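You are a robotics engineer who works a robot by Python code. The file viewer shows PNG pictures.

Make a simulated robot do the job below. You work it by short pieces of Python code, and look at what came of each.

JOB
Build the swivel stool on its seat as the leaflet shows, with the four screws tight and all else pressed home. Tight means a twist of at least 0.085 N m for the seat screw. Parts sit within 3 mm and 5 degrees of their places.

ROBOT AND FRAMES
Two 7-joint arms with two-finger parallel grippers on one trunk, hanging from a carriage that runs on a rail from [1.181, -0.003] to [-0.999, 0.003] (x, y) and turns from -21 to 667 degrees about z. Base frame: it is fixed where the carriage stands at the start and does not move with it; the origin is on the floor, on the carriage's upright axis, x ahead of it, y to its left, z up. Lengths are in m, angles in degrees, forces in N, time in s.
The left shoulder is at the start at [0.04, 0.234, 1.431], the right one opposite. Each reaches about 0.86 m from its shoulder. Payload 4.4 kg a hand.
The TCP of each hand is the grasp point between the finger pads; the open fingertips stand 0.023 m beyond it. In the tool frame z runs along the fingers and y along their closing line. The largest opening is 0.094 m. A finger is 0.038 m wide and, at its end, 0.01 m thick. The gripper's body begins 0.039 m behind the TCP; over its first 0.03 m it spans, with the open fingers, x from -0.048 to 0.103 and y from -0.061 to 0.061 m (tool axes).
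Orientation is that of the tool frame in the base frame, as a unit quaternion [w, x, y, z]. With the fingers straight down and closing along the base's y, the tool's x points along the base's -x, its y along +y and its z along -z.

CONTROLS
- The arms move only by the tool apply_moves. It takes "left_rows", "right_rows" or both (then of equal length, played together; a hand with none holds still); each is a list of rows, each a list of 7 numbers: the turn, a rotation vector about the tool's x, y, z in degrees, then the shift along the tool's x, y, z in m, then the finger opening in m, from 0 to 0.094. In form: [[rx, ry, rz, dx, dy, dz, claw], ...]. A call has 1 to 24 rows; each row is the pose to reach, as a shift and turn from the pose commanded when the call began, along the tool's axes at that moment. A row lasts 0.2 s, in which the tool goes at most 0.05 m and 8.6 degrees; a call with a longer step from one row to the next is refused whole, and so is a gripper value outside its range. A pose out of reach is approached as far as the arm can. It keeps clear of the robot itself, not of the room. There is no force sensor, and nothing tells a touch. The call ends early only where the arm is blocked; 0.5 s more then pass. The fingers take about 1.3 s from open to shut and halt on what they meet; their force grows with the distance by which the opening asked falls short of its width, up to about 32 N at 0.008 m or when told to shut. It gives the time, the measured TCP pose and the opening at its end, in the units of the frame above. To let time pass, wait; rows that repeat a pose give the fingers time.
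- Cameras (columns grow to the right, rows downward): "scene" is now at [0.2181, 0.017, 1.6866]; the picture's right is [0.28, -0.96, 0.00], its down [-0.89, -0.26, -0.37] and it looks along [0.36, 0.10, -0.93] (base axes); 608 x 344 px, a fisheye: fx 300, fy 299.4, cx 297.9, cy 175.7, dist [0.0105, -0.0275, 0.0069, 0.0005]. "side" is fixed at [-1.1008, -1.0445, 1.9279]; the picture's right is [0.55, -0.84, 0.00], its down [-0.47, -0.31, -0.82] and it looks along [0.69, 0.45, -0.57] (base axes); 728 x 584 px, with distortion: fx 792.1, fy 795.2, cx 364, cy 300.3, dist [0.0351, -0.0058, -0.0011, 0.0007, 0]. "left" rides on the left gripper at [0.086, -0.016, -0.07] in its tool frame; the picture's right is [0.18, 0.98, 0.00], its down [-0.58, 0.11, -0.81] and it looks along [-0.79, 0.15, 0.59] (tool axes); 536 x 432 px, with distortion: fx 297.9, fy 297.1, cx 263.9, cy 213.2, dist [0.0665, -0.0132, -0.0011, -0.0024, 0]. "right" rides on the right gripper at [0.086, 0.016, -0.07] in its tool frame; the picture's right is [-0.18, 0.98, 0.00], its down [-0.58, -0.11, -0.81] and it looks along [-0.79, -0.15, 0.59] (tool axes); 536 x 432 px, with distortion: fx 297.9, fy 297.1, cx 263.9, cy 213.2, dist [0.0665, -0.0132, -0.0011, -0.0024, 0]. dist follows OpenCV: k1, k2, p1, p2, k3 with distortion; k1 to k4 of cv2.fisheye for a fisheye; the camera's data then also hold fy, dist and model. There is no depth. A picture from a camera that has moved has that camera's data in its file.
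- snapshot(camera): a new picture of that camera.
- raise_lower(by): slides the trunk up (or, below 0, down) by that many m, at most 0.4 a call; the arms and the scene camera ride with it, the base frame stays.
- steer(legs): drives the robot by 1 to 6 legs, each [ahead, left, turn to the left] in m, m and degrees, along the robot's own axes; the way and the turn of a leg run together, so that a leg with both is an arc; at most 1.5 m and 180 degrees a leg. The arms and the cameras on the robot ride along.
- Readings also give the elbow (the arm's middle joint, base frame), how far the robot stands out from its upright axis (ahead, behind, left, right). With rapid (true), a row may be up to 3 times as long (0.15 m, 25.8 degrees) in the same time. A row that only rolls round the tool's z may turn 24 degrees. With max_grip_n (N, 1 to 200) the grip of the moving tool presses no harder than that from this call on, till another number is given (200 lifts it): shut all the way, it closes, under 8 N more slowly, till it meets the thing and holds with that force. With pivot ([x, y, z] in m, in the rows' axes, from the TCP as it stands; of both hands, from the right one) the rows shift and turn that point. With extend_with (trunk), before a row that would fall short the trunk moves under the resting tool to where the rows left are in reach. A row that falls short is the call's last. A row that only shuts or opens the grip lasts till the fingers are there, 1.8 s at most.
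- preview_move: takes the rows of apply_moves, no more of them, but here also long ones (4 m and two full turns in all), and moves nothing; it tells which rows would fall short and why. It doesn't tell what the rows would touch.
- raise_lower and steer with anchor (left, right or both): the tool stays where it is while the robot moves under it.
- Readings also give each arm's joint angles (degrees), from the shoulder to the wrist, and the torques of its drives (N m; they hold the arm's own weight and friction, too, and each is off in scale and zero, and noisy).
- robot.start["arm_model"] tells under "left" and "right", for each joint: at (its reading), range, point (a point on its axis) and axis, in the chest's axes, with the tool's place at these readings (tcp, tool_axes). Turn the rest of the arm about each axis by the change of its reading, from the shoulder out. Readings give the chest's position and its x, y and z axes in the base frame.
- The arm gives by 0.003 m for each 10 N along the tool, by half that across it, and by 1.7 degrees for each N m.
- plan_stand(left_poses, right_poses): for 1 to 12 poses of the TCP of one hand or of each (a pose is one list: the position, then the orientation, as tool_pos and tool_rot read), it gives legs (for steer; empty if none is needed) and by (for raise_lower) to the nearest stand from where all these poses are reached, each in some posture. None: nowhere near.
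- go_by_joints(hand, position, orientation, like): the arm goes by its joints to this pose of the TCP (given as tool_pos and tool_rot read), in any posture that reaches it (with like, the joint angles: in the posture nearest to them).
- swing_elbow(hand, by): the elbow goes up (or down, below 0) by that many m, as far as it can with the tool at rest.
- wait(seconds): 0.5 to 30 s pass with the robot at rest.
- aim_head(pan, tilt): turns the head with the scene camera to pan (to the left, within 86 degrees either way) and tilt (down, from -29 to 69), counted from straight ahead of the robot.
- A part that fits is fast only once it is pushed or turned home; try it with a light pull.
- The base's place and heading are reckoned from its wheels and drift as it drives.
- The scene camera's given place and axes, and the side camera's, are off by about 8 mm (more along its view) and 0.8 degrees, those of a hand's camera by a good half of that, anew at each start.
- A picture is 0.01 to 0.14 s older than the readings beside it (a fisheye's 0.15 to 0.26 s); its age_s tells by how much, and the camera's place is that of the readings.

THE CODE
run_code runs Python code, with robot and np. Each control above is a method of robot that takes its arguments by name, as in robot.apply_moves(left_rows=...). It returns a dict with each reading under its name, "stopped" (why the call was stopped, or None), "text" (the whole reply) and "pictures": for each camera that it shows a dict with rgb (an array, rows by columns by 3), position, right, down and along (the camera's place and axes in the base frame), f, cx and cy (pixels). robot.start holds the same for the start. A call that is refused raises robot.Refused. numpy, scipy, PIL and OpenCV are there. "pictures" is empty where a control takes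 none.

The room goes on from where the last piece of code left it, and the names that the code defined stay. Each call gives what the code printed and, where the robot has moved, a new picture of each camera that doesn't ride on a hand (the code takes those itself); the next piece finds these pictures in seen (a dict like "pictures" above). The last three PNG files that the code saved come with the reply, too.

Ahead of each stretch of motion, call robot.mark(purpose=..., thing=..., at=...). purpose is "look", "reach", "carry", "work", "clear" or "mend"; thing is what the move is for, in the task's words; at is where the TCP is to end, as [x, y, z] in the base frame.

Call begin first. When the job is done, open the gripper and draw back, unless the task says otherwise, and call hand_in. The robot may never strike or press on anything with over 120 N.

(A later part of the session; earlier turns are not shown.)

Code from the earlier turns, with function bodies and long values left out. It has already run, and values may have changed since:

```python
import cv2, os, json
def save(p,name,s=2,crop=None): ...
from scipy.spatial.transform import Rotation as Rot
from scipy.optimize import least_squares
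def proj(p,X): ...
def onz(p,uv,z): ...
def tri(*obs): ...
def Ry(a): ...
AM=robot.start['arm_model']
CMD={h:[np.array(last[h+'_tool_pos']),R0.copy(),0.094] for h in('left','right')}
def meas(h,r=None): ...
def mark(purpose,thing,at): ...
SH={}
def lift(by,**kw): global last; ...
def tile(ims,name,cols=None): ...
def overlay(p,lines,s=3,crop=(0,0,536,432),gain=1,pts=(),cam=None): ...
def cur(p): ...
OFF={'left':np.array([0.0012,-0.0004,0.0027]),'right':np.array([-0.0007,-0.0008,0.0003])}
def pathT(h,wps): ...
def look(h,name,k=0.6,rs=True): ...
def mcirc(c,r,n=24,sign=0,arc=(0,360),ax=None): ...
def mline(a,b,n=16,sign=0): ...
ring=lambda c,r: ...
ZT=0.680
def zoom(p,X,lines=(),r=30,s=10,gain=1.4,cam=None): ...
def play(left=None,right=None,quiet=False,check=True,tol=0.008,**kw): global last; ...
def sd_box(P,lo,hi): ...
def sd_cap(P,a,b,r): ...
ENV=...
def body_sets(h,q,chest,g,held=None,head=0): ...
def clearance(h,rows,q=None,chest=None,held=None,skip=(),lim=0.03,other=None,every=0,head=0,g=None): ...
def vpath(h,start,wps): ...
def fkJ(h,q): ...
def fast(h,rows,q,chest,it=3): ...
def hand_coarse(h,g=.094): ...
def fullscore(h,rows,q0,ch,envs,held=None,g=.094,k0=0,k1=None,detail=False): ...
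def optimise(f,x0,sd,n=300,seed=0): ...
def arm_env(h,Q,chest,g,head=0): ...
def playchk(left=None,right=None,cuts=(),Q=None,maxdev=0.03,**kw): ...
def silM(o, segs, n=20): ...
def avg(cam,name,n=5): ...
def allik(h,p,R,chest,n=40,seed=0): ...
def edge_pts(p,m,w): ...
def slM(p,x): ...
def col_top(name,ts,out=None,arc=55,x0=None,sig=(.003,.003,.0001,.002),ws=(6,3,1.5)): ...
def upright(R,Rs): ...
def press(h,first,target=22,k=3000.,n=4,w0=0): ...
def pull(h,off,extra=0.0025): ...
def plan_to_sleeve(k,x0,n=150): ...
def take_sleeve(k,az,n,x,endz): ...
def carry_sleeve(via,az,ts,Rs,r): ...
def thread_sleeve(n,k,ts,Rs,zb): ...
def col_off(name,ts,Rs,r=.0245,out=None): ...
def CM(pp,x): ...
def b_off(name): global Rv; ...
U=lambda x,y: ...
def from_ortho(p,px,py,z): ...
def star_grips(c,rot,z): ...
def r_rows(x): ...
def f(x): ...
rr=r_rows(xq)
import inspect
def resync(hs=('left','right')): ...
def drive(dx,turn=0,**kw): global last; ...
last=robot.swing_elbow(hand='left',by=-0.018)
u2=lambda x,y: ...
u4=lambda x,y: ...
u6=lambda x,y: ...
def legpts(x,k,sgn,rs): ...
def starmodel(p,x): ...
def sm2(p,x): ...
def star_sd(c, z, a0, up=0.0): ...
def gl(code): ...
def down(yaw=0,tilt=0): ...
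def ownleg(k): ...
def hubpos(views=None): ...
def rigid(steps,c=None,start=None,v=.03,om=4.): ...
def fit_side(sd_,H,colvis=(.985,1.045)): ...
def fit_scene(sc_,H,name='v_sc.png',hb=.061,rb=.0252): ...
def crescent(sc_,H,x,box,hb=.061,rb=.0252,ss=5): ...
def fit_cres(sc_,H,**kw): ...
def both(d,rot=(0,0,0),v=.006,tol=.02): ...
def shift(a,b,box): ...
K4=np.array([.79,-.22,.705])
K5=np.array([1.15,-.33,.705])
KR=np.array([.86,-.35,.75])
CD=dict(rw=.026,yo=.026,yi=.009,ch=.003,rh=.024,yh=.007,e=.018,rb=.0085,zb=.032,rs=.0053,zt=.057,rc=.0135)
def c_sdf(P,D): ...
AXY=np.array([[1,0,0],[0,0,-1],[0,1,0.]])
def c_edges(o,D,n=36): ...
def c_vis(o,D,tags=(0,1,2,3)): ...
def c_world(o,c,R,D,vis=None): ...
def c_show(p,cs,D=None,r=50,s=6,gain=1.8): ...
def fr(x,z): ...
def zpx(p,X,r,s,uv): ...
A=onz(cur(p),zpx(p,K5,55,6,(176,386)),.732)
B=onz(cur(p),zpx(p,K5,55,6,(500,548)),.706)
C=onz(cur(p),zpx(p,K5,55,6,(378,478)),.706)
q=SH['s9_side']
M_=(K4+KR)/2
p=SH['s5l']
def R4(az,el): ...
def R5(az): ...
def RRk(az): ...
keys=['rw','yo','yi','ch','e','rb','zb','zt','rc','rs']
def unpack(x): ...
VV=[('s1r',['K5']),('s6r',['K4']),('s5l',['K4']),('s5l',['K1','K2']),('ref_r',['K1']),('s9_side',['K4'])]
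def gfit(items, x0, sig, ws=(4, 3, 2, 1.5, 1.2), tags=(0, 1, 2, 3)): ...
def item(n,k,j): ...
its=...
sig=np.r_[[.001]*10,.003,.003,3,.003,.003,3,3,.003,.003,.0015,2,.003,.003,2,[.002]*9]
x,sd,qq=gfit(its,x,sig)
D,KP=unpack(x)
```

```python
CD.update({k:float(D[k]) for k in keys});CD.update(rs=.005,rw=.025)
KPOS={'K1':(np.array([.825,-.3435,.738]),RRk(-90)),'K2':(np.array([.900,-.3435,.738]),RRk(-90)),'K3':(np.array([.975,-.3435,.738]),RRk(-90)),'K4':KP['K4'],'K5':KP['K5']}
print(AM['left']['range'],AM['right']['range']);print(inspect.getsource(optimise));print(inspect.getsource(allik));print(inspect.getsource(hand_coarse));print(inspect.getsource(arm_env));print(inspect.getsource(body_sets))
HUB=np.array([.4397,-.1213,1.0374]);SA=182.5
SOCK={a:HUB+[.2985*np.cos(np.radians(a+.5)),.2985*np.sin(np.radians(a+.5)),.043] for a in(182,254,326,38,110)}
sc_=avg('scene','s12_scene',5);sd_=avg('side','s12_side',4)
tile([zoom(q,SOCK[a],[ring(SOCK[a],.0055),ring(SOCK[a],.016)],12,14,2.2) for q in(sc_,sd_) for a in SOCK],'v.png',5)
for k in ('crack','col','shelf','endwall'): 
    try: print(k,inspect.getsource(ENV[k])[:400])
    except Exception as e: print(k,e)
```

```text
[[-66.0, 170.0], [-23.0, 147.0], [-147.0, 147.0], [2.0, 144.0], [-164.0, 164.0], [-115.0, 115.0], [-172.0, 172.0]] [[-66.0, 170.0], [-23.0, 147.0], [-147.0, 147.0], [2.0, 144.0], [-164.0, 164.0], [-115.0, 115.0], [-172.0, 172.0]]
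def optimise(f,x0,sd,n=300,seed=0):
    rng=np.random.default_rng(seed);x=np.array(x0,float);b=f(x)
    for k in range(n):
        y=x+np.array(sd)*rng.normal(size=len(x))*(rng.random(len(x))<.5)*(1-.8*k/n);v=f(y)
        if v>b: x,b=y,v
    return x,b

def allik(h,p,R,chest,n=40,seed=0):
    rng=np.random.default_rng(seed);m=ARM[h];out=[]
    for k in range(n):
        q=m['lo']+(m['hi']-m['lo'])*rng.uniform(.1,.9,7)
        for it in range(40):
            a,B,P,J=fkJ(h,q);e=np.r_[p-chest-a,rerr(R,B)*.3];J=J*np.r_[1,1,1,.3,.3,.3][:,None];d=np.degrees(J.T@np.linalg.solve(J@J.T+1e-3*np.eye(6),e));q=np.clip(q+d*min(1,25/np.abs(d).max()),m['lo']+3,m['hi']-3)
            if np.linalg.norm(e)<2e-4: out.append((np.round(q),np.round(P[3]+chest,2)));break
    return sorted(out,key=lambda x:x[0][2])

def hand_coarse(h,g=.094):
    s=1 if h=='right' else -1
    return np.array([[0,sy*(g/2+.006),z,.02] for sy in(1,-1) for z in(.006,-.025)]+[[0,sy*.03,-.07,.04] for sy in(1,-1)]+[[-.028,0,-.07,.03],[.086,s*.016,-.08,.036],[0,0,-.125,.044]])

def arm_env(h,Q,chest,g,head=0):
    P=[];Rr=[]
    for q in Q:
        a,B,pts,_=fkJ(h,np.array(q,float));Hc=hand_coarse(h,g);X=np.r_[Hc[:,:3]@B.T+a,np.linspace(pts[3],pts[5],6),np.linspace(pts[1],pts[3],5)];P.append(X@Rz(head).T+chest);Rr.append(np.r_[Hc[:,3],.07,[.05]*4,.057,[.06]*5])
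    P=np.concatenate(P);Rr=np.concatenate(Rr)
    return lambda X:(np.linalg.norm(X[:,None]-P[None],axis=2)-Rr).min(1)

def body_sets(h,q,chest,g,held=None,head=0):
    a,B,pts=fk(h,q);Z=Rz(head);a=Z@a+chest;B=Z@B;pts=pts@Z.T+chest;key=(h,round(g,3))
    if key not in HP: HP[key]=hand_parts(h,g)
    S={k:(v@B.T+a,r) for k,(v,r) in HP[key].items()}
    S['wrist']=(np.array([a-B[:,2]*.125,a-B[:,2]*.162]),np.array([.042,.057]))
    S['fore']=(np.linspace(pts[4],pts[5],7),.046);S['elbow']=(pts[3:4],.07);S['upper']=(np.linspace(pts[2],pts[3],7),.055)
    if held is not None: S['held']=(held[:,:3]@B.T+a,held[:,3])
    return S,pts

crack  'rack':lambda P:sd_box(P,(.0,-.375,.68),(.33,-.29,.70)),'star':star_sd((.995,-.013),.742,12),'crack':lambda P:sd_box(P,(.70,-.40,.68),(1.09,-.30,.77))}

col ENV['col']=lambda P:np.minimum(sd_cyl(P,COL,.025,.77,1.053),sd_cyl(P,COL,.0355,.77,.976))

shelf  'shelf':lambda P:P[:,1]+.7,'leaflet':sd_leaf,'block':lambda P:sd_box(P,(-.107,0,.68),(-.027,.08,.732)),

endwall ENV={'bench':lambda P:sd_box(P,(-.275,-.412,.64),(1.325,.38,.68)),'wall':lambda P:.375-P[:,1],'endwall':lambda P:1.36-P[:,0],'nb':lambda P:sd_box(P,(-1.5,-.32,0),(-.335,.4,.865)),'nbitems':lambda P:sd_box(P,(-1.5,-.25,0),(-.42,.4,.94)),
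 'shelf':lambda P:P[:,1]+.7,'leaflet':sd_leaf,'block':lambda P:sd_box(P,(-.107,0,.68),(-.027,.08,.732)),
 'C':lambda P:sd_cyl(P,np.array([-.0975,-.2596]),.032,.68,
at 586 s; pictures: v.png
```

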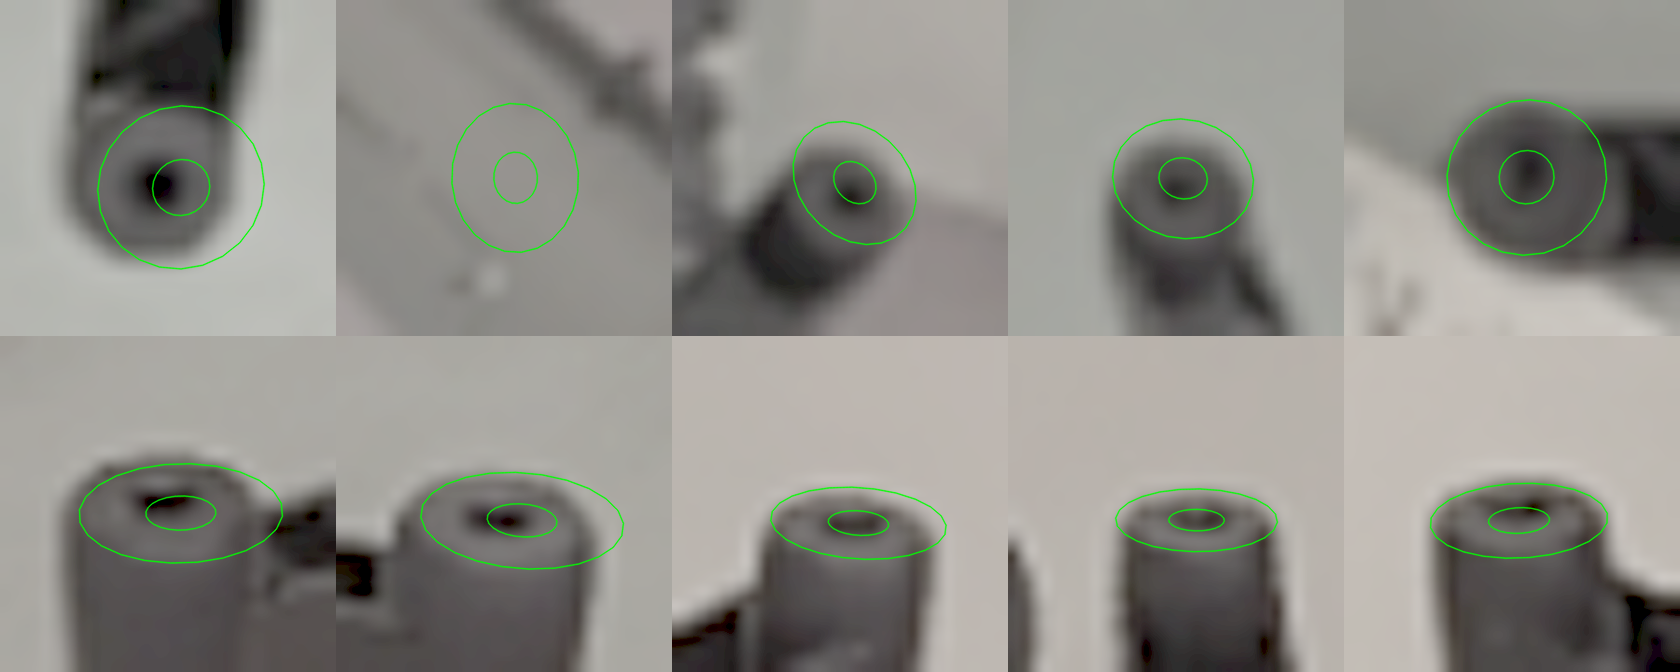

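```python
HUB=np.array([.4392,-.1200,1.0385])
SOCK={a:HUB+[.298*np.cos(np.radians(a+.1)),.298*np.sin(np.radians(a+.1)),.043] for a in(182,254,326,38,110)}
ENV['star']=star_sd(HUB[:2],HUB[2],38.1)
ENV['crack']=lambda P:sd_box(P,(.70,-.385,.68),(1.09,-.34,.707))
def c_env(c,R): return lambda P:np.minimum(c_sdf((P-c)@R,CD),1e9)
def c_ball(c,R): return lambda P:np.minimum(np.linalg.norm(P-c,axis=1)-.034,sd_cap(P,c+R@[.0185,0,0],c+R@[.0185,0,.05],.009))
for k,(c,R) in KPOS.items(): ENV[k]=c_env(c,R)
RC=fr([np.cos(np.radians(2.1)),np.sin(np.radians(2.1)),0],[0,0,-1]);ZC=.0325
def c_home(a,up=0): return SOCK[a]-RC@[CD['e'],0,ZC]+[0,0,up],RC
def g_face(th,t=(.006,0,0)): return np.array(t,float),Ry(-th)      # tool in caster frame; stem th degrees to the camera side
def g_tread(al,t=(0,-.006,.004)):
    a=np.radians(al);z=np.array([0,np.cos(a),np.sin(a)]);x=np.array([0,-np.sin(a),np.cos(a)]);return np.array(t,float),fr(x,z)
def toolat(cR,G_): c,R=cR;return c+R@G_[0],R@G_[1]
GK={'K1':g_face(0),'K2':g_face(0),'K3':g_face(0),'K4':g_face(3,(.008,0,-.005)),'K5':g_tread(50)}
print(np.round(g_face(20)[1].T@[0,0,1],2))
CZ=1.41
for k in KPOS:
    p,R=toolat(KPOS[k],GK[k])
    for X in((.55,.65,.75) if k!='K5' else (.75,.85,.95)):
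        s=allik('right',p,R,np.array([X,0,CZ]),n=14);print(k,X,np.round(p,3),[(q.astype(int).tolist(),e.tolist()) for q,e in s[::max(1,len(s)//3)]][:3])
```

```text
[0.34 0.   0.94]
K1 0.55 [ 0.825 -0.35   0.738] [([55, 38, -144, 81, -148, 22, -169], [0.83, -0.45, 1.21]), ([55, 38, -144, 81, 32, -22, 11], [0.83, -0.45, 1.21]), ([37, 47, -111, 81, 41, -33, -21], [0.75, -0.49, 1.18])]
K1 0.65 [ 0.825 -0.35   0.738] [([48, 42, -144, 90, 9, -30, 30], [0.89, -0.47, 1.2]), ([48, 42, -144, 90, 9, -30, 30], [0.89, -0.47, 1.2]), ([17, 54, -93, 90, 24, -38, -17], [0.76, -0.52, 1.17])]
K1 0.75 [ 0.825 -0.35   0.738] [([38, 45, -143, 94, -7, -38, 39], [0.94, -0.48, 1.17]), ([-13, 54, -65, 94, 11, -40, -23], [0.75, -0.52, 1.17]), ([-41, 17, 1, 94, 17, -54, -89], [0.58, -0.34, 1.12])]
K2 0.55 [ 0.9   -0.35   0.738] [([58, 33, -144, 71, 62, -17, -16], [0.85, -0.42, 1.22]), ([57, 33, -142, 71, 62, -18, -17], [0.85, -0.43, 1.21]), ([54, 37, -134, 71, 62, -22, -24], [0.83, -0.44, 1.21])]
K2 0.65 [ 0.9   -0.35   0.738] [([53, 39, -144, 84, 25, -24, 17], [0.92, -0.45, 1.21]), ([51, 41, -140, 84, -153, 25, -169], [0.91, -0.46, 1.21]), ([33, 49, -107, 84, 36, -35, -19], [0.83, -0.5, 1.18])]
K2 0.75 [ 0.9   -0.35   0.738] [([46, 43, -144, 92, 4, -32, 33], [0.98, -0.48, 1.19]), ([10, 54, -86, 92, 20, -39, -18], [0.83, -0.52, 1.17]), ([-30, 25, -9, 92, -161, 58, 100], [0.64, -0.39, 1.1])]
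K3 0.55 [ 0.975 -0.35   0.738] [([51, 32, -123, 55, 86, -28, -54], [0.84, -0.41, 1.19]), ([17, 27, -37, 55, 37, -59, -78], [0.71, -0.39, 1.09]), ([38, -15, 92, 55, 129, 51, 35], [0.82, -0.16, 1.12])]
K3 0.65 [ 0.975 -0.35   0.738] [([57, 35, -144, 75, 50, -18, -5], [0.94, -0.43, 1.22]), ([54, 38, -136, 75, 52, -22, -14], [0.93, -0.45, 1.21]), ([50, 40, -128, 75, 53, -26, -20], [0.91, -0.46, 1.2])]
K3 0.75 [ 0.975 -0.35   0.738] [([52, 40, -144, 86, 19, -26, 22], [1.01, -0.46, 1.21]), ([48, 44, -136, 86, -157, 28, -169], [0.99, -0.48, 1.2]), ([28, 51, -103, 86, 32, -36, -18], [0.91, -0.51, 1.18])]
K4 0.55 [ 0.828 -0.216  0.714] [([38, 6, -124, 42, 72, -81, 5], [0.81, -0.25, 1.1]), ([38, 6, -122, 42, 70, -82, 5], [0.81, -0.25, 1.1]), ([9, -4, -20, 42, 151, 94, 152], [0.67, -0.2, 1.05])]
K4 0.65 [ 0.828 -0.216  0.714] [([36, 11, -129, 60, 69, -79, 22], [0.9, -0.28, 1.1]), ([36, 11, -127, 60, 67, -81, 21], [0.89, -0.28, 1.1]), ([-8, -2, -20, 60, 147, 97, 152], [0.67, -0.21, 1.04])]
K4 0.75 [ 0.828 -0.216  0.714] [([32, 11, -135, 69, 66, -76, 35], [0.97, -0.28, 1.08]), ([29, 14, -128, 69, 60, -81, 33], [0.95, -0.3, 1.08]), ([3, 20, -78, 69, -160, 100, -169], [0.82, -0.33, 1.05])]
K5 0.75 [ 1.159 -0.341  0.711] []
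K5 0.85 [ 1.159 -0.341  0.711] [([17, 28, -46, 25, -65, 68, -145], [1.01, -0.39, 1.09]), ([13, 17, 12, 25, -121, 81, -145], [1.0, -0.35, 1.07]), ([14, 16, 20, 25, -129, 83, -147], [1.0, -0.34, 1.07])]
K5 0.95 [ 1.159 -0.341  0.711] [([17, 43, -91, 49, 161, -48, 23], [1.08, -0.47, 1.13]), ([-2, 36, -40, 49, -67, 60, -140], [1.0, -0.44, 1.1]), ([-6, 14, 18, 49, -121, 86, -142], [0.98, -0.34, 1.05])]
at 586 s; pictures: none, as the robot has not moved
```

```python
def g_tread(al,be=22,t=(0,-.006,0)):
    a,b=np.radians([al,be]);w=np.array([np.sin(b),0,np.cos(b)]);y=np.array([0,1.,0]);return np.array(t,float),fr(-np.sin(a)*y+np.cos(a)*w,np.cos(a)*y+np.sin(a)*w)
def held_of(G_):
    P=np.array([[0,0,0,.033],[.0185,0,.03,.009],[.0185,0,.049,.006]]);return np.c_[(P[:,:3]-G_[0])@G_[1],P[:,3]]
CH=lambda X,z:np.array([X,0,z])
def rel(P,dx=0,dz=0): return [P[0]+np.array([dx,0,dz]),P[1],P[2]]
def round_plan(k,a,st,q,X0,Z0_,Xp,Zp,Xq,Zq,G_,via1=None,via2=None,back=.06,up=.045,verbose=True,envs=None):
    # st: tool pose (true) at carriage X0/chest Z0_; returns rows and end state
    h='right';g=toolat(KPOS[k],G_);hv=(g[0]-g[1][:,2]*back+[0,0,.015 if k in('K4','K5') else 0],g[1],.066)
    s1=rel(st,Xp-X0,Zp-Z0_);r1=vpath(h,s1,([via1] if via1 else [])+[hv]);r1b=vpath(h,hv,[(g[0],g[1],.066)])
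    hm=toolat(c_home(a),G_);tv=rel([hm[0]+[0,0,up],hm[1],0],Xp-Xq,Zp-Zq)
    r2=vpath(h,[g[0],g[1],0],[(g[0]+[0,0,.05],g[1],0,.03)]+([via2] if via2 else [])+[tuple(tv)])
    r3=[(tv[0]+[x-Xp,0,Zq-Zp],tv[1],0) for x in np.linspace(Xp,Xq,20)];r4=vpath(h,r3[-1],[(hm[0],hm[1],0,.02)])
    E=envs or ['bench','wall','endwall','shelf','star','col','crack','leaflet']+[e for e in ENV if (e[0]=='K' and e!=k) or e[0]=='M']
    s_a=fullscore(h,r1+r1b,q,CH(Xp,Zp),[e for e in E if e not in('bench','crack') and e[0]!='K'],g=.066,detail=True);qg=s_a[4][-1]
    s_b=fullscore(h,r2,qg,CH(Xp,Zp),E,held=held_of(G_),g=.05,k0=4,detail=True);qt=s_b[4][-1]
    s_c=fullscore(h,r4,qt,CH(Xq,Zq),[e for e in E if e!='star'],g=.05,detail=True)
    if verbose:
        for n,s,r in(('pick',s_a,r1),('lift',s_b,r2),('place',s_c,r4)): print(' ',k,a,n,len(r),'sc %.3f mar %.0f step %.0f'%(s[0],s[2],s[3]),np.round(s[4][-1]),{e:round(v*1e3) for e,v in s[5].items() if v<.06})
    return dict(r1=r1,r2=r2,r3=r3,qg=qg,qt=qt,qe=s_c[4][-1],end=[hm[0],hm[1],.066],sc=min(s_a[0],s_b[0],s_c[0]),S=(s_a,s_b,s_c))
qR=np.array(last['right_joint angles']);pR,RR_=meas('right');Xn=last['chest position'][0]
st=[pR+[0,0,.13],RR_,.066];q1=fast('right',vpath('right',[pR,RR_,.066],[tuple(st)]),qR,CH(Xn,1.633))[0][-1];print(np.round(q1))
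for k,a,G_,Xp,Xq in(('K1',182,GK['K1'],.65,-.3),('K1',254,GK['K1'],.65,-.08),('K4',254,GK['K4'],.7,-.08),('K5',254,g_tread(48),.86,-.15)):
    o=round_plan(k,a,st,q1,Xn,1.633,Xp,1.41,Xq,1.41,G_)
```

```text
[ 44.  41. -77.  93.  53. -74. -21.]
  K1 182 pick 10 sc 0.090 mar 38 step 7 [ 15.  54. -90.  90.  24. -39. -19.] {}
  K1 182 lift 15 sc 0.090 mar 17 step 7 [  73.   39.  -85.  119.   76.  -91. -103.] {'K2': 56}
  K1 182 place 4 sc 0.090 mar 24 step 2 [  69.   38.  -88.  116.   71.  -88. -104.] {}
  K1 254 pick 10 sc 0.090 mar 38 step 7 [ 15.  54. -90.  90.  24. -39. -19.] {}
  K1 254 lift 15 sc 0.077 mar 23 step 11 [  70.   75.  -82.  115.   81.  -82. -142.] {'shelf': 37, 'K2': 56}
  K1 254 place 4 sc 0.081 mar 29 step 2 [  66.   74.  -84.  112.   77.  -77. -142.] {'shelf': 41}
  K4 254 pick 10 sc 0.089 mar 10 step 6 [ 17.  19. -96.  65.  38. -95.  16.] {}
  K4 254 lift 20 sc 0.081 mar 10 step 13 [  82.   74.  -94.  113.   85.  -82. -143.] {'shelf': 43, 'K1': 49, 'K2': 49}
  K4 254 place 4 sc 0.084 mar 29 step 2 [  78.   73.  -97.  111.   81.  -76. -143.] {'shelf': 44}
  K5 254 pick 25 sc 0.012 mar 41 step 12 [   4.   34.  -41.   45.  -56.   49. -131.] {'endwall': -23}
  K5 254 lift 15 sc -0.150 mar 5 step 28 [  53.   59.  -67.  116. -153.  110.  -37.] {'endwall': -39}
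  K5 254 place 4 sc 0.073 mar 6 step 2 [  49.   57.  -70.  112. -157.  106.  -35.] {}
at 586 s; pictures: none, as the robot has not moved
```

```python
ENV['endwall']=lambda P:1.335-P[:,0]
def bestik(h,p,R,ch,sg=-1,n=16,envs=('wall','endwall','shelf','star','bench'),g=.06):
    out=[]
    for q,e in allik(h,p,R,ch,n=n):
        if q[5]*sg<0: continue
        s=fullscore(h,[(p,R,g)],q,ch,[e for e in envs if e not in('bench',)],g=g,detail=True);out.append((round(s[2]),q.astype(int).tolist(),{k:round(v*1e3) for k,v in s[5].items() if v<.05}))
    return sorted(out,key=lambda x:-x[0])[:2]
for al,be in((48,22),(48,40),(55,35),(40,35)):
    G_=g_tread(al,be);p,R=toolat(KPOS['K5'],G_);print('al,be',al,be,'pick',bestik('right',p,R,CH(.84,1.41)))
    for a,dx in((254,.36),(254,.28),(326,.36)):
        p,R=toolat(c_home(a,.03),G_);print('     ',a,dx,bestik('right',p,R,CH(SOCK[a][0]-dx,1.41),envs=('shelf',)))
```

```text
al,be 48 22 pick [(3, [18, 38, -77, 41, 161, -44, 37], {})]
      254 0.36 []
      254 0.28 []
      326 0.36 [(3, [-5, -20, -2, 140, -60, -95, 64], {})]
al,be 48 40 pick [(31, [29, 40, -114, 50, -133, -36, 9], {}), (3, [39, 34, -144, 50, -103, -47, 0], {})]
      254 0.36 []
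      254 0.28 []
      326 0.36 []
al,be 55 35 pick [(25, [27, 36, -115, 39, -139, -50, 14], {}), (3, [9, 35, -58, 39, 161, -46, 36], {})]
      254 0.36 []
      254 0.28 []
      326 0.36 []
al,be 40 35 pick [(11, [41, 37, -136, 55, -116, -33, 1], {})]
      254 0.36 []
      254 0.28 []
      326 0.36 []
at 586 s; pictures: none, as the robot has not moved
```

```python
G_=g_tread(50,35);p,R=toolat(KPOS['K5'],G_)
def fam(h,p,R,ch,envs,n=24,g=.06,m=5):
    out=[]
    for q,e in allik(h,p,R,ch,n=n):
        if q[5]>0: continue
        s=fullscore(h,[(p,R,g)],q,ch,envs,g=g,detail=True);out.append((q.astype(int).tolist(),{k:round(v*1e3) for k,v in s[5].items() if v<.05}))
    return out[::max(1,len(out)//m)]
for X,Z in((.84,1.41),(.78,1.33)): print('pick',X,Z,fam('right',p,R,CH(X,Z),['endwall','shelf']))
for a in(254,326,182):
  for dx,Z in((.36,1.41),(.46,1.41),(.36,1.55),(.30,1.63),(.42,1.63)):
    p,R=toolat(c_home(a,.03),G_);print(a,dx,Z,fam('right',p,R,CH(SOCK[a][0]-dx,Z),['star','shelf'],m=3))
```

```text
pick 0.84 1.41 [([30, 38, -118, 45, -136, -42, 11], {}), ([10, 38, -63, 45, 161, -38, 39], {}), ([6, 3, 50, 45, 45, -78, 50], {}), ([7, 2, 55, 45, 41, -79, 48], {}), ([35, 4, 133, 45, -32, -82, 16], {})]
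pick 0.78 1.33 [([5, 1, 42, 65, 46, -85, 67], {}), ([6, 0, 45, 65, 44, -86, 66], {}), ([47, -3, 127, 65, -33, -91, 18], {})]
254 0.36 1.41 []
254 0.46 1.41 [([61, 67, -88, 127, 21, -102, 164], {'star': 26}), ([38, 64, -60, 127, 14, -105, 153], {'star': 26}), ([8, -3, 14, 127, -33, -88, 72], {'star': 26}), ([14, -20, 28, 127, -39, -76, 55], {'star': -1})]
254 0.36 1.55 [([76, 56, -139, 124, 12, -95, -159], {'star': 26}), ([19, 64, -69, 124, -4, -97, 169], {'star': 26}), ([-11, -20, 28, 124, -30, -56, 69], {'star': 26})]
254 0.3 1.63 [([62, 51, -141, 116, 6, -95, -148], {'star': 26}), ([50, 57, -123, 116, -1, -96, -159], {'star': 26})]
254 0.42 1.63 [([71, 45, -139, 104, 17, -83, -155], {'star': 26}), ([56, 52, -117, 104, 8, -86, -169], {'star': 26}), ([16, 52, -62, 104, -9, -86, 163], {'star': 26})]
326 0.36 1.41 []
326 0.46 1.41 [([5, -14, -1, 127, -51, -89, 78], {'star': -53}), ([6, -20, 3, 127, -53, -84, 74], {'star': -42}), ([6, -20, 3, 127, -53, -84, 74], {'star': -42}), ([6, -20, 3, 127, -53, -84, 74], {'star': -42})]
326 0.36 1.55 [([66, 40, -126, 125, 21, -111, -155], {'star': 27}), ([-20, -20, 4, 125, -52, -62, 92], {'star': 27})]
326 0.3 1.63 [([54, 37, -130, 117, 14, -110, -148], {'star': 27}), ([47, 41, -120, 117, 7, -111, -156], {'star': 27}), ([34, 44, -103, 117, -4, -112, -169], {'star': 27}), ([6, 43, -68, 117, -23, -106, 167], {'star': 27})]
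326 0.42 1.63 [([64, 33, -128, 104, 22, -97, -157], {'star': 27}), ([52, 39, -110, 104, 12, -100, -169], {'star': 27}), ([52, 39, -110, 104, 12, -100, -169], {'star': 27}), ([14, 36, -59, 104, -17, -99, 157], {'star': 27})]
182 0.36 1.41 [([94, 8, -127, 131, 68, -112, -131], {'star': 25}), ([94, 8, -127, 131, 68, -112, -131], {'star': 25}), ([-2, -9, -38, 131, -68, -112, 98], {'star': 25}), ([-11, -20, -32, 131, -74, -97, 93], {'star': 25})]
182 0.46 1.41 [([90, 16, -119, 117, 57, -112, -154], {'star': 25}), ([12, -8, -32, 117, -57, -112, 102], {'star': 25}), ([6, -20, -23, 117, -67, -98, 94], {'star': 25}), ([6, -20, -23, 117, -67, -98, 94], {'star': 25})]
182 0.36 1.55 [([-20, -20, -22, 114, -71, -77, 112], {'star': 25}), ([-20, -20, -22, 114, -71, -77, 112], {'star': 25})]
182 0.3 1.63 [([0, 16, -62, 107, -41, -112, 153], {'star': 25})]
182 0.42 1.63 [([55, 15, -115, 94, 25, -109, -161], {'star': 25}), ([48, 18, -105, 94, 15, -112, -169], {'star': 25}), ([48, 18, -105, 94, 15, -112, -169], {'star': 25}), ([14, 13, -59, 94, -30, -107, 151], {'star': 25})]
at 586 s; pictures: none, as the robot has not moved
```

```python
CZ=1.385;ch0=np.array(last['chest position'])
def jrows(h,qs,ch,g,vmax=.044,om=7.8):
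    # Cartesian rows along a joint-space polyline
    Q=np.concatenate([np.linspace(a,b,12)[1:] for a,b in zip(qs[:-1],qs[1:])]);out=[]
    for q in Q: a,B,_,_=fkJ(h,q);out.append((a+ch,B,g,vmax,om))
    return out
qL=np.array(last['left_joint angles']);pL_,RL_=meas('left')
up=(pL_+[0,0,.075],RL_,.066,.035);qLu=fast('left',vpath('left',[pL_,RL_,.066],[up]),qL,ch0)[0][-1]
QPARK=np.array([72,-2,-8,115,0,-35,-10.])
wl=[up]+jrows('left',[qLu,np.array([42,-5,-22,108,3,-75,-25.]),QPARK],ch0,.066)
rl=vpath('left',[pL_,RL_,.066],wl);QL=clearance('left',rl,lim=.08)
print(np.round(QL[::4]));print(np.round(rl[-1][0]-ch0,3),np.round(rl[-1][1][:,2],2))
S_,_=body_sets('left',QL[-1],np.zeros(3),.066);P_=np.concatenate([v[0] for v in S_.values()]);r__=np.concatenate([np.broadcast_to(v[1],len(v[0])) for v in S_.values()]);print('park extent',np.round((P_+r__[:,None]).max(0),3),np.round((P_-r__[:,None]).min(0),3))
```

```text
left 28 rows; end q [ 71.  -7.  -4. 115.   5. -35. -20.] elb [0.35 0.19 1.55] short 0.000 margin [ 87.  13. 110.  29. 158.  28. 138.] max step 9.0
   close: [('finger', 'star', 11, 0), ('body', 'star', 30, 0), ('cam', 'star', 35, 0), ('conn', 'star', 37, 0), ('conn', 'col', 38, 0), ('body', 'col', 54, 0), ('finger', 'col', 62, 0), ('wrist', 'star', 75, 0)]
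[[ 22. -10. -37.  51.   6. -75. -34.]
 [ 23.  -7. -34.  74.   5. -86. -32.]
 [ 30.  -6. -30.  86.   4. -82. -29.]
 [ 37.  -6. -25.  99.   3. -78. -28.]
 [ 44.  -6. -19. 109.   2. -71. -26.]
 [ 55.  -7. -13. 111.   2. -57. -23.]
 [ 65.  -7.  -7. 114.   4. -43. -21.]]
[0.469 0.155 0.38 ] [ 0.46 -0.14  0.88]
park extent [0.542 0.275 0.419] [ 0.091  0.103 -0.158]
at 586 s; pictures: none, as the robot has not moved
```

```python
QPARK=np.array([72,-1,-8,120,0,-12,-25.])
wl=[up]+jrows('left',[qLu,np.array([42,-4,-22,110,3,-68,-28.]),QPARK],ch0,.066)
rl=vpath('left',[pL_,RL_,.066],wl);QL=clearance('left',rl,lim=.03)
def extent(h,q):
    S_,_=body_sets(h,q,np.zeros(3),.066);P_=np.concatenate([v[0] for v in S_.values()]);r__=np.concatenate([np.broadcast_to(v[1],len(v[0])) for v in S_.values()]);return np.round((P_+r__[:,None]).max(0),3),np.round((P_-r__[:,None]).min(0),3)
print(extent('left',QL[-1]))
QLp=QL[-1]
def with_left(X,Z,q=None): ENV['larm']=arm_env('left',[QLp if q is None else q],CH(X,Z),.066)
def round_plan(k,a,st,q,X0,Z0_,Xp,Zp,Xq,Zq,G_,via1=None,via2=None,tvo=(0,0,0),back=.06,up=.045,verbose=True,env=None):
    h='right';env=env or ENV;g=toolat(KPOS[k],G_);hv=(g[0]-g[1][:,2]*back+[0,0,.015 if k in('K4','K5') else 0],g[1],.066)
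    s1=rel(st,Xp-X0,Zp-Z0_);r1=vpath(h,s1,(via1 or [])+[hv]);r1b=vpath(h,hv,[(g[0],g[1],.066)])
    hm=toolat(c_home(a),G_);tv=rel([hm[0]+[0,0,up]+tvo,hm[1],0],Xp-Xq,Zp-Zq)
    r2=vpath(h,[g[0],g[1],0],[(g[0]+[0,0,.05],g[1],0,.03)]+(via2 or [])+[tuple(tv)])
    r3=[(tv[0]+[x-Xp,0,Zq-Zp],tv[1],0) for x in np.linspace(Xp,Xq,20)];r4=vpath(h,r3[-1],[(hm[0]+[0,0,up],hm[1],0),(hm[0],hm[1],0,.02)])
    E=['bench','wall','endwall','shelf','star','col','crack','leaflet','larm']+[e for e in ENV if (e[0]=='K' and e!=k) or e[0]=='M']
    with_left(Xp,Zp)
    s_a=fullscore(h,r1+r1b,q,CH(Xp,Zp),[e for e in E if e not in('bench','crack') and e[0]!='K'],g=.066,detail=True);qg=s_a[4][-1]
    s_b=fullscore(h,r2,qg,CH(Xp,Zp),E,held=held_of(G_),g=.05,k0=4,detail=True);qt=s_b[4][-1]
    dv={}
    for x,r in zip(np.linspace(Xp,Xq,20),r3):
        d=fullscore(h,[r],qt,CH(x,Zq),[e for e in E if e!='larm'],held=held_of(G_),g=.05,detail=True)[5]
        for e,v in d.items(): dv[e]=min(dv.get(e,9),v)
    with_left(Xq,Zq)
    s_c=fullscore(h,r4,qt,CH(Xq,Zq),[e for e in E if e!='star'],g=.05,detail=True)
    if verbose:
        for n,s,r in(('pick',s_a,r1),('lift',s_b,r2),('place',s_c,r4)): print(' ',k,a,n,len(r),'sc %.3f mar %.0f step %.0f'%(s[0],s[2],s[3]),np.round(s[4][-1]),{e:round(v*1e3) for e,v in s[5].items() if v<.07})
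        print('     drive',{e:round(v*1e3) for e,v in dv.items() if v<.07})
    return dict(r1=r1,r2=r2,r3=r3,qg=qg,qt=qt,qe=s_c[4][-1],end=[hm[0],hm[1],.066],sc=min(s_a[0],s_b[0],s_c[0]),S=(s_a,s_b,s_c))
ENV0=dict(ENV)
st=[pR+[0,0,.11],RR_,.066];q=fast('right',vpath('right',[pR,RR_,.066],[tuple(st)]),qR,ch0)[0][-1];X0,Z0_=Xn,1.633
for k,a,Xp,Xq,tvo in(('K1',110,.64,-.235,(-.08,-.12,0)),('K2',182,.65,-.29,(0,0,0)),('K3',38,.68,.24,(0,0,0)),('K4',326,.72,.26,(0,0,0))):
    o=round_plan(k,a,st,q,X0,Z0_,Xp,CZ,Xq,CZ,GK[k],tvo=tvo)
    del ENV[k];ENV['M%d'%a]=c_ball(*c_home(a))
    st=[o['end'][0]+[0,0,.075],o['end'][1],.066];q=fast('right',vpath('right',o['end'],[tuple(st)]),o['qe'],CH(Xq,CZ))[0][-1];X0,Z0_=Xq,CZ
    print('     after',np.round(q),extent('right',q)[0])
ENV.clear();ENV.update(ENV0)
```

```text
left 30 rows; end q [ 72.  -2.  -7. 120.   4. -12. -29.] elb [0.36 0.22 1.55] short 0.000 margin [ 87.  13. 110.  24. 158.  28. 138.] max step 9.0
   close: [('finger', 'star', 11, 0)]
(array([0.481, 0.289, 0.427]), array([ 0.092,  0.111, -0.157]))
  K1 110 pick 9 sc 0.090 mar 36 step 6 [ 16.  56. -89.  95.  26. -42. -20.] {}
  K1 110 lift 18 sc 0.087 mar 19 step 7 [  75.   11.  -82.   95.   76.  -96. -100.] {'larm': 68, 'K2': 48}
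  K1 110 place 8 sc 0.074 mar 10 step 12 [  75.  -13.  -84.   50.   73.  -88. -119.] {'larm': 36}
     drive {'star': 22}
     after [  81.  -13.  -81.   54.   77.  -94. -117.] [0.667 0.216 0.038]
  K2 182 pick 18 sc 0.049 mar 13 step 10 [ 23.  54. -90.  90.  36. -42. -29.] {'endwall': 10, 'larm': 38}
  K2 182 lift 15 sc 0.090 mar 18 step 7 [  75.   39.  -84.  122.   79.  -93. -101.] {'K3': 56}
  K2 182 place 4 sc 0.090 mar 22 step 2 [  71.   39.  -87.  120.   73.  -90. -102.] {}
     drive {'star': 20, 'col': 51}
     after [  78.   39.  -82.  122.   82.  -95. -100.] [ 0.526 -0.074  0.037]
  K3 38 pick 14 sc 0.090 mar 18 step 6 [ 28.  51. -90.  85.  43. -43. -35.] {}
  K3 38 lift 17 sc 0.070 mar 19 step 6 [ 76.   9. -85. 103.  77. -96. -90.] {'larm': 31}
  K3 38 place 4 sc 0.069 mar 19 step 2 [ 72.   9. -88. 101.  72. -93. -91.] {'larm': 29}
     drive {'star': 20}
     after [ 78.   9. -82. 103.  80. -98. -89.] [0.529 0.12  0.032]
  K4 326 pick 19 sc 0.033 mar 2 step 9 [  23.   21. -107.   75.   47.  -94.   26.] {'larm': 27}
  K4 326 lift 20 sc 0.089 mar 10 step 12 [  93.   62. -104.  123.   87.  -81. -122.] {}
  K4 326 place 4 sc 0.090 mar 21 step 2 [  89.   61. -107.  121.   83.  -76. -121.] {}
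     drive {'star': 20}
     after [  96.   62. -103.  123.   91.  -84. -122.] [ 0.529 -0.229  0.085]
at 586 s; pictures: none, as the robot has not moved
```

```python
mark('clear','star base',pR+[0,0,.11])
play([(CMD['left'][0],CMD['left'][1],.066)],[(CMD['right'][0],CMD['right'][1],.066)],tol=.02)
for h in CMD: OFF[h]=meas(h)[0]-CMD[h][0]
print(OFF)
rl=pathT('left',wl);rr=pathT('right',[(pR+[0,0,.11],down(80),.066,.035)])
QL=fast('left',[(p+OFF['left'],R,g) for p,R,g in rl],np.array(last['left_joint angles']),ch0)[0]
playchk(rl,rr,cuts=(15,),Q={'left':QL},tol=.016,maxdev=.04)
```

```text
Traceback (most recent call last):
  File "code262", line 2, in <module>
    play([(CMD['left'][0],CMD['left'][1],.066)],[(CMD['right'][0],CMD['right'][1],.066)],tol=.02)
    ~~~~^^^^^^^^^^^^^^^^^^^^^^^^^^^^^^^^^^^^^^^^^^^^^^^^^^^^^^^^^^^^^^^^^^^^^^^^^^^^^^^^^^^^^^^^^
  File "code99", line 31, in play
    r=robot.apply_moves(**{h+'_rows':relrows(h,v[i:i+sz]) for h,v in tr.items()},**kw); last=r
                                     ~~~~~~~^^^^^^^^^^^^^
  File "code99", line 5, in relrows
    r=rel(h,*x);v=np.array(r[:3]);n=np.linalg.norm(v)
TypeError: rel() takes from 1 to 3 positional arguments but 4 were given
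at 586 s; pictures: none, as the robot has not moved
```

```python
import linecache,ast,re
cells=sorted([k for k in linecache.cache if re.fullmatch(r'code\d+',k)],key=lambda k:int(k[4:]))
defs={}
for k in cells:
    try: t=ast.parse(''.join(linecache.cache[k][2]))
    except Exception: continue
    for n_ in t.body:
        if isinstance(n_,ast.FunctionDef): defs.setdefault(n_.name,[]).append((int(k[4:]),n_))
        elif isinstance(n_,ast.Assign) and isinstance(n_.value,ast.Lambda) and isinstance(n_.targets[0],ast.Name): defs.setdefault(n_.targets[0].id,[]).append((int(k[4:]),n_))
for n_,v in defs.items():
    old=[c for c,_ in v if c<218];new=[c for c,_ in v if c>=218]
    if old and (new or not callable(globals().get(n_))): print(n_,old,new,type(globals().get(n_)).__name__)
print(ast.unparse([d for c,d in defs['rel'] if c<218][-1]))
```

```text
sc [3] [] tuple
down [5] [232] function
rel [5] [257] function
u4 [14] [227] function
box [47] [] tuple
drive [89, 96] [225] function
A [129] [] ndarray
B [129] [] ndarray
S_ [149] [] dict
star_sd [151] [230] function
at 586 s; pictures: none, as the robot has not moved
```

```python
src=inspect.getsource(round_plan).replace('rel(','offs(')
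def offs(P,dx=0,dz=0): return [P[0]+np.array([dx,0,dz]),P[1],P[2]]
exec(src)
def rel(h, p, R, g):
    p0, Rc, _ = CMD[h]
    return [float(v) for v in np.r_[np.degrees(Rot.from_matrix(Rc.T @ R).as_rotvec()), Rc.T @ (np.array(p) - p0), g]]
mark('clear','star base',pR+[0,0,.11])
play([(CMD['left'][0],CMD['left'][1],.066)],[(CMD['right'][0],CMD['right'][1],.066)],tol=.02)
for h in CMD: OFF[h]=meas(h)[0]-CMD[h][0]
print(OFF)
rl=pathT('left',wl);rr=pathT('right',[(pR+[0,0,.11],down(80),.066,.035)])
QL=fast('left',[(p+OFF['left'],R,g) for p,R,g in rl],np.array(last['left_joint angles']),ch0)[0]
clearance('right',[(p+OFF['right'],R,g) for p,R,g in rr])
playchk(rl,rr,cuts=(15,),Q={'left':QL},tol=.016,maxdev=.04)
```

```text
left pos [ 0.4043 -0.0187  1.0159] err [-3.2 -1.6  4.1] rot [0.2 0.4 0.2] grip 0.0656 q [22.8, -9.9, -36.5, 48.1, 6.1, -72.2, -34.3] elb [0.1561, 0.1493, 1.3056] tq [14.65, -8.12, 2.01, 7.01, 0.04, -0.16, 0.21]
right pos [ 0.4103 -0.2273  1.0153] err [ 2.9  1.9 -4.3] rot [-0.4  0.3  0.4] grip 0.0664 q [37.3, 29.8, -79.7, 67.0, 51.6, -58.1, -30.2] elb [0.2028, -0.3921, 1.367] tq [15.65, 4.18, 5.46, 2.97, -0.22, -0.01, 0.0]
t 587.7 chest [-0.0488, -0.0, 1.6335] stopped None
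{'left': array([-0.0032, -0.0016,  0.0041]), 'right': array([ 0.0029,  0.0019, -0.0043])}
right 5 rows; end q [ 43.  40. -79.  90.  54. -71. -27.] elb [ 0.21 -0.45  1.41] short 0.000 margin [104.  54.  67.  54. 110.  44. 143.] max step 7.0
   close: [('finger', 'star', 10, 0), ('body', 'star', 28, 0)]
row 15 left elbow off prediction 4 mm [39.8, -4.7, -23.7, 104.1, 3.0, -70.5, -28.4]
left pos [0.3245 0.1574 2.0332] err [ 4.2 -9.5  5.7] rot [0.3 0.4 0.3] grip 0.0656 q [72.4, -1.9, -8.2, 118.4, 1.4, -11.5, -27.6] elb [0.3579, 0.2178, 1.5515] tq [18.0, -1.73, 2.21, -0.05, -0.13, -0.07, 0.19]
t 594.7 chest [-0.049, 0.0005, 1.6324] stopped None
row 30 left elbow off prediction 4 mm [72.4, -1.9, -8.2, 118.4, 1.4, -11.5, -27.6]
at 595 s; pictures: scene, side
```

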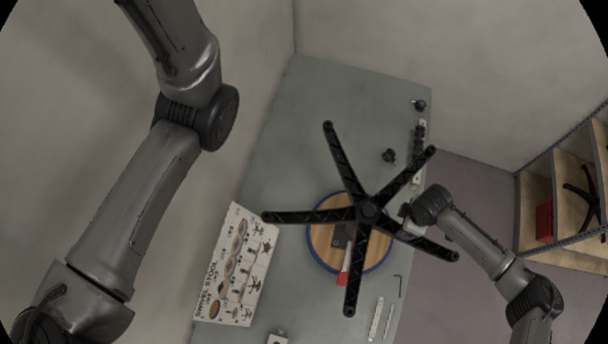

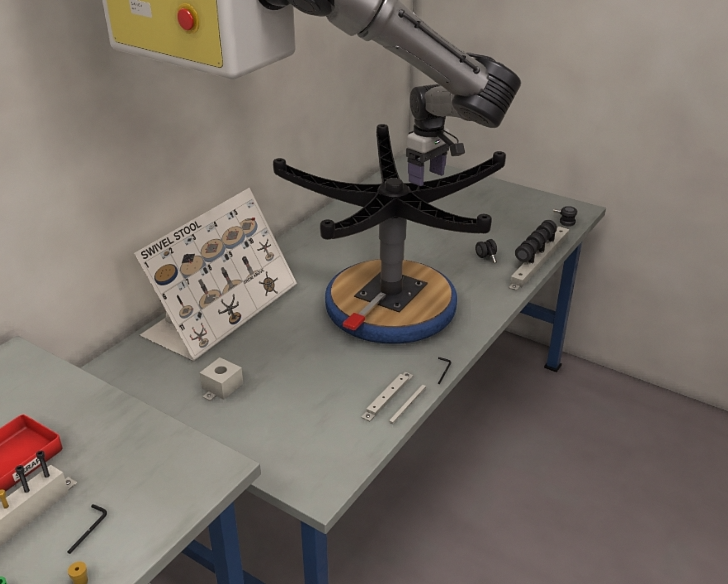

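```python
st_side=avg('side','st_side',5);st_scene=avg('scene','st_scene',5)
QLp=np.array(last['left_joint angles']);print(extent('left',QLp))
g=toolat(KPOS['K1'],GK['K1']);mark('reach','caster',g[0])
drive(0.64-last['chest position'][0]-.003)
lift(CZ-last['chest position'][2])
p=look('right','k0');save(overlay(p,[],2,gain=1.6),'v.png',1)
hv=(g[0]+[0,0,.065],g[1],.066);rr=pathT('right',[hv]);with_left(last['chest position'][0],CZ)
QR=clearance('right',[(p_+OFF['right'],R,g_) for p_,R,g_ in rr],lim=.06)
```

```text
(array([0.488, 0.287, 0.43 ]), array([ 0.092,  0.105, -0.154]))
left pos [1.0072 0.1649 2.0329] err [  4.7 -10.1   5.4] rot [0.2 0.4 0.3] grip 0.0656 q [72.4, -1.9, -8.2, 118.4, 1.4, -11.5, -27.6] elb [1.036, 0.2274, 1.5505] tq [19.01, -1.19, 2.25, -0.07, -0.11, -0.12, 0.28]
right pos [ 1.1003 -0.2141  1.1285] err [ 0.8  3.4 -3.5] rot [-0.5  0.4  0.3] grip 0.0664 q [44.0, 39.5, -79.7, 89.5, 54.2, -71.4, -27.3] elb [0.9068, -0.4444, 1.4148] tq [15.97, 4.61, 7.1, 3.47, -0.15, 0.08, -0.05]
t 598.7 chest [0.6362, -0.0023, 1.6333] stopped None
robot [ 0.6344 -0.0032  1.5   ] None
left pos [1.0068 0.1649 1.7844] err [  4.3 -10.1   5.2] rot [0.2 0.4 0.3] grip 0.0656 q [72.2, -2.0, -8.2, 118.5, 1.5, -11.4, -27.7] elb [1.0369, 0.2242, 1.2997] tq [18.22, -1.5, 2.72, -0.03, -0.09, -0.07, 0.25]
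right pos [ 1.1007 -0.2149  0.8807] err [ 1.2  2.6 -3. ] rot [-0.5  0.4  0.3] grip 0.0664 q [44.1, 39.4, -79.9, 89.4, 54.2, -71.2, -27.3] elb [0.9042, -0.4423, 1.169] tq [15.6, 4.07, 6.9, 2.99, -0.17, 0.09, -0.06]
t 602.4 chest [0.6366, -0.0025, 1.3871] stopped None
k0 tcp [ 1.1009 -0.2162  0.8812] off [ 1.4  1.3 -2.5] cam-meas [ 0.3 -2.6  1.1] rot [-0.53  0.33  0.24]
right 9 rows; end q [ 19.  63. -89. 108.  26. -48. -19.] elb [ 0.74 -0.56  1.2 ] short 0.000 margin [ 85.  62.  58.  35. 111.  44. 144.] max step 5.0
   close: [('finger', 'K2', 17, 8), ('finger', 'K1', 20, 7), ('finger', 'K3', 41, 5)]
at 602 s; pictures: scene, side, v.png
```

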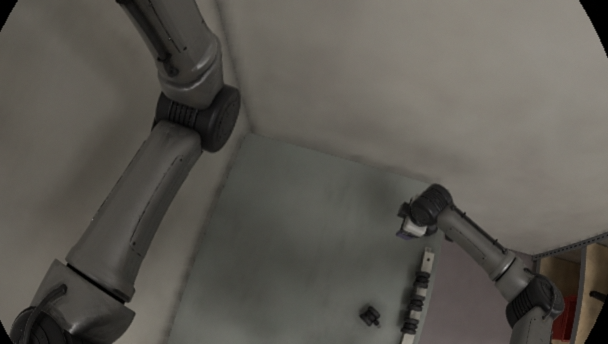

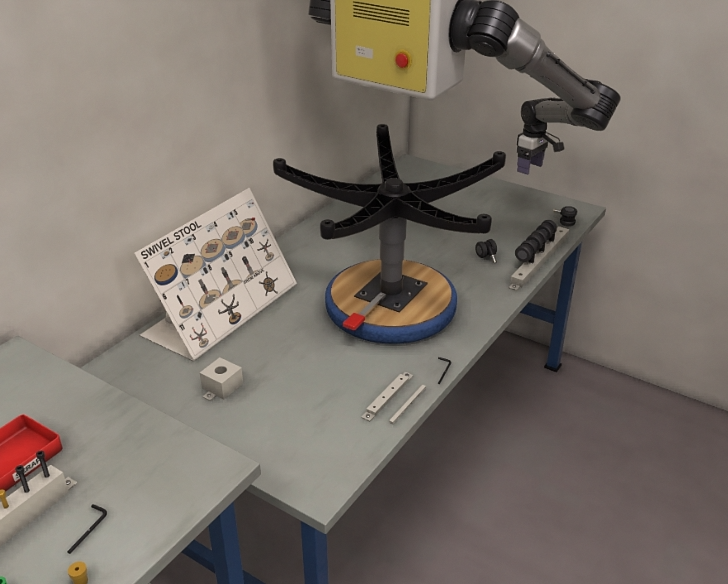

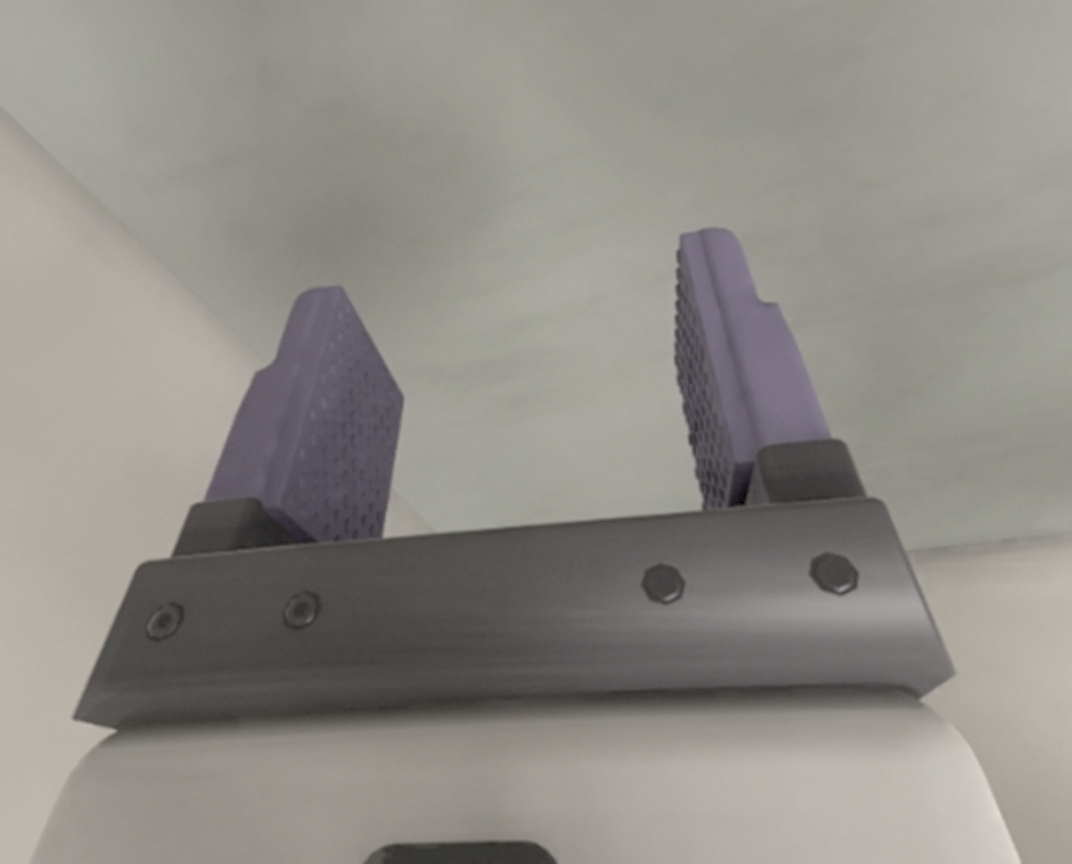

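```python
rr=pathT('right',[(g[0]+[.035,.008,.09],down(89),.064),(g[0]+[0,0,.062],g[1],.064)])
playchk(None,rr,tol=.014)
p=look('right','k1a')
tile([overlay(p,[],1.5,gain=1.6),c_show(p,[KPOS['K1'],KPOS['K2']],r=160,s=2)],'v.png')
```

```text
right pos [ 0.8254 -0.3473  0.7989] err [ 2.4  3.8 -4.3] rot [ 0.1 -0.1 -0.2] grip 0.0664 q [15.9, 63.8, -87.3, 108.5, 25.2, -47.8, -17.2] elb [0.7475, -0.5567, 1.2027] tq [5.25, 12.18, 3.1, 4.25, -0.03, -0.01, -0.1]
t 604.6 chest [0.6366, -0.0026, 1.387] stopped None
k1a tcp [ 0.8252 -0.3484  0.7996] off [ 2.2  2.7 -3.7] cam-meas [-0.3 -2.2  1.4] rot [0.1  0.01 0.07]
at 605 s; pictures: scene, side, v.png
```

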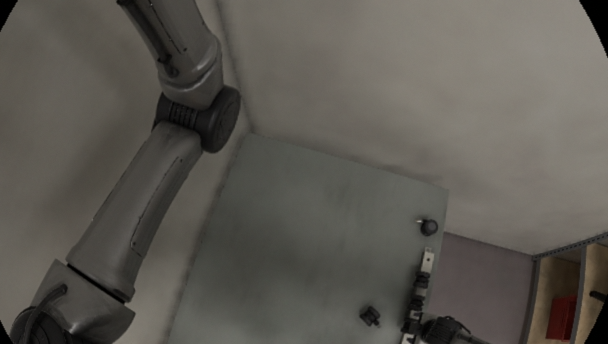

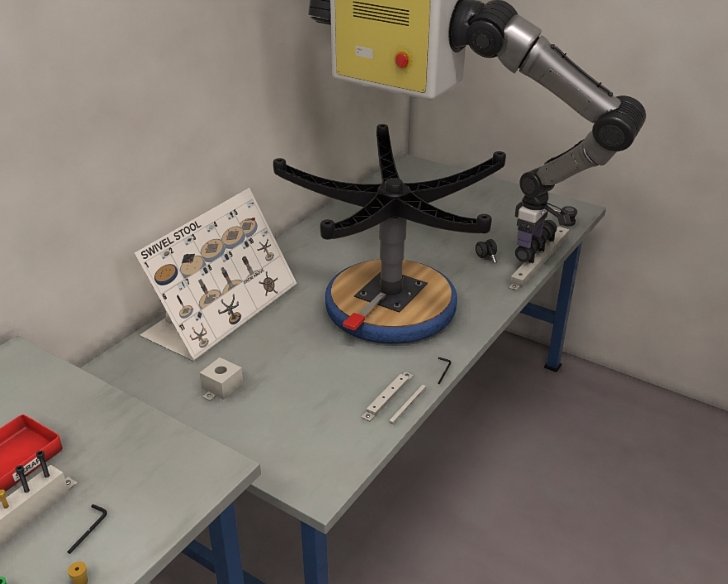

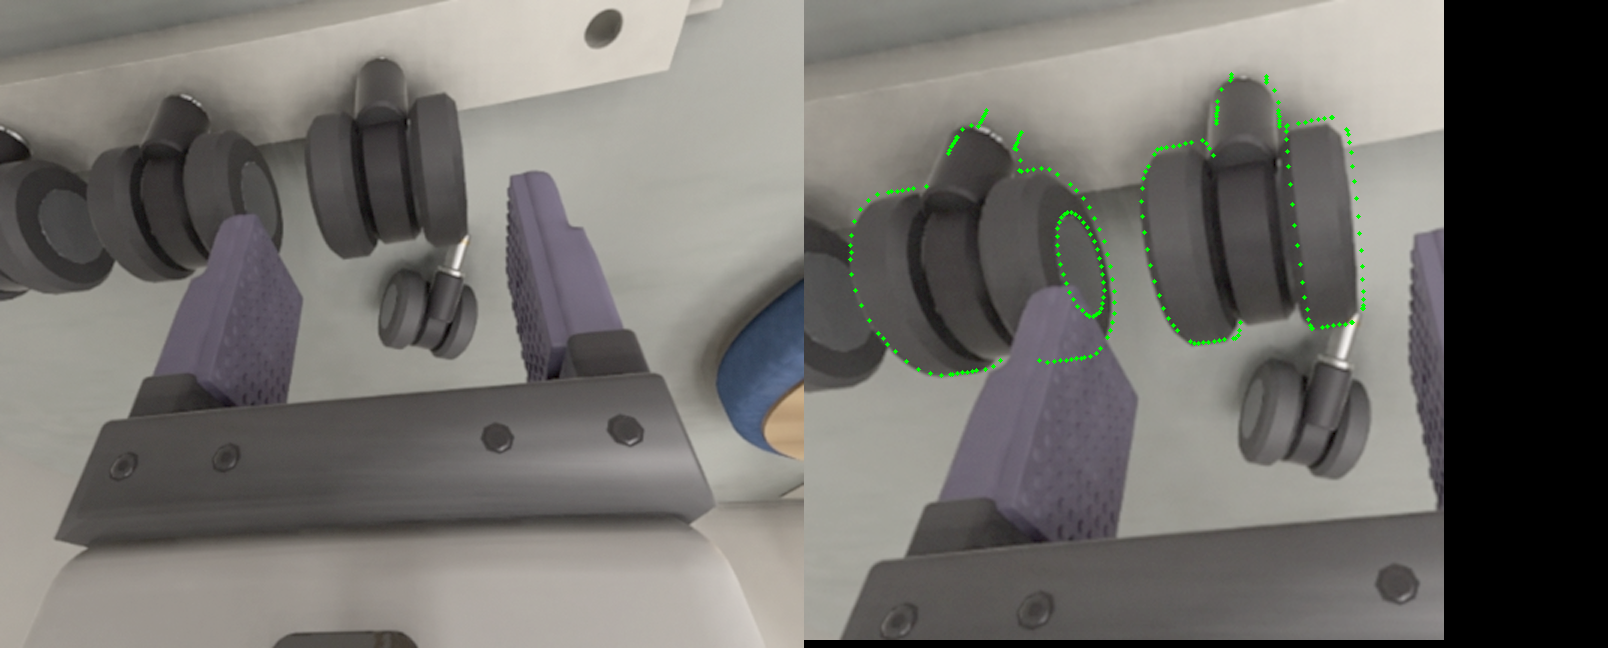

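```python
k2=['rw','yo','yi','ch','e','rb','zb','rc']
def pose6(cR,x): return cR[0]+x[:3],Rot.from_rotvec(np.radians(x[3:6])).as_matrix()@cR[1]
def it2(cam,k,j):
    def f(x):
        D=dict(CD);D.update(zip(k2,x[:8]));return pose6(KPOS[k],np.r_[x[9+5*j:11+5*j],x[8],x[11+5*j:14+5*j]])+(D,)
    return cam,f
cam=cur(p);its=[it2(cam,'K1',0),it2(cam,'K2',1)]
x,sd,qq=gfit(its,np.r_[[CD[k] for k in k2],0,np.zeros(10)],np.r_[.0002,[.0008]*7,.002,[.003,.003,.5,.5,3]*2],ws=(5,3,2,1.5),tags=(0,1))
print(dict(zip(k2,np.round(x[:8]*1e3,1))),np.round(x[8:]*np.r_[1e3,[1e3,1e3,1,1,1]*2],1),qq)
D=its[0][1](x)[2]
save(c_show(p,[f(x)[:2] for _,f in its],D,r=170,s=4),'v.png',1)
```

```text
{'rw': np.float64(24.9), 'yo': np.float64(24.6), 'yi': np.float64(12.3), 'ch': np.float64(2.9), 'e': np.float64(20.8), 'rb': np.float64(8.3), 'zb': np.float64(28.4), 'rc': np.float64(14.5)} [-0.4  1.2  1.3 -0.3 -0.7 -0.3  1.2  1.5  0.  -0.4 -1. ] (195, 0.18)
at 605 s; pictures: v.png
```

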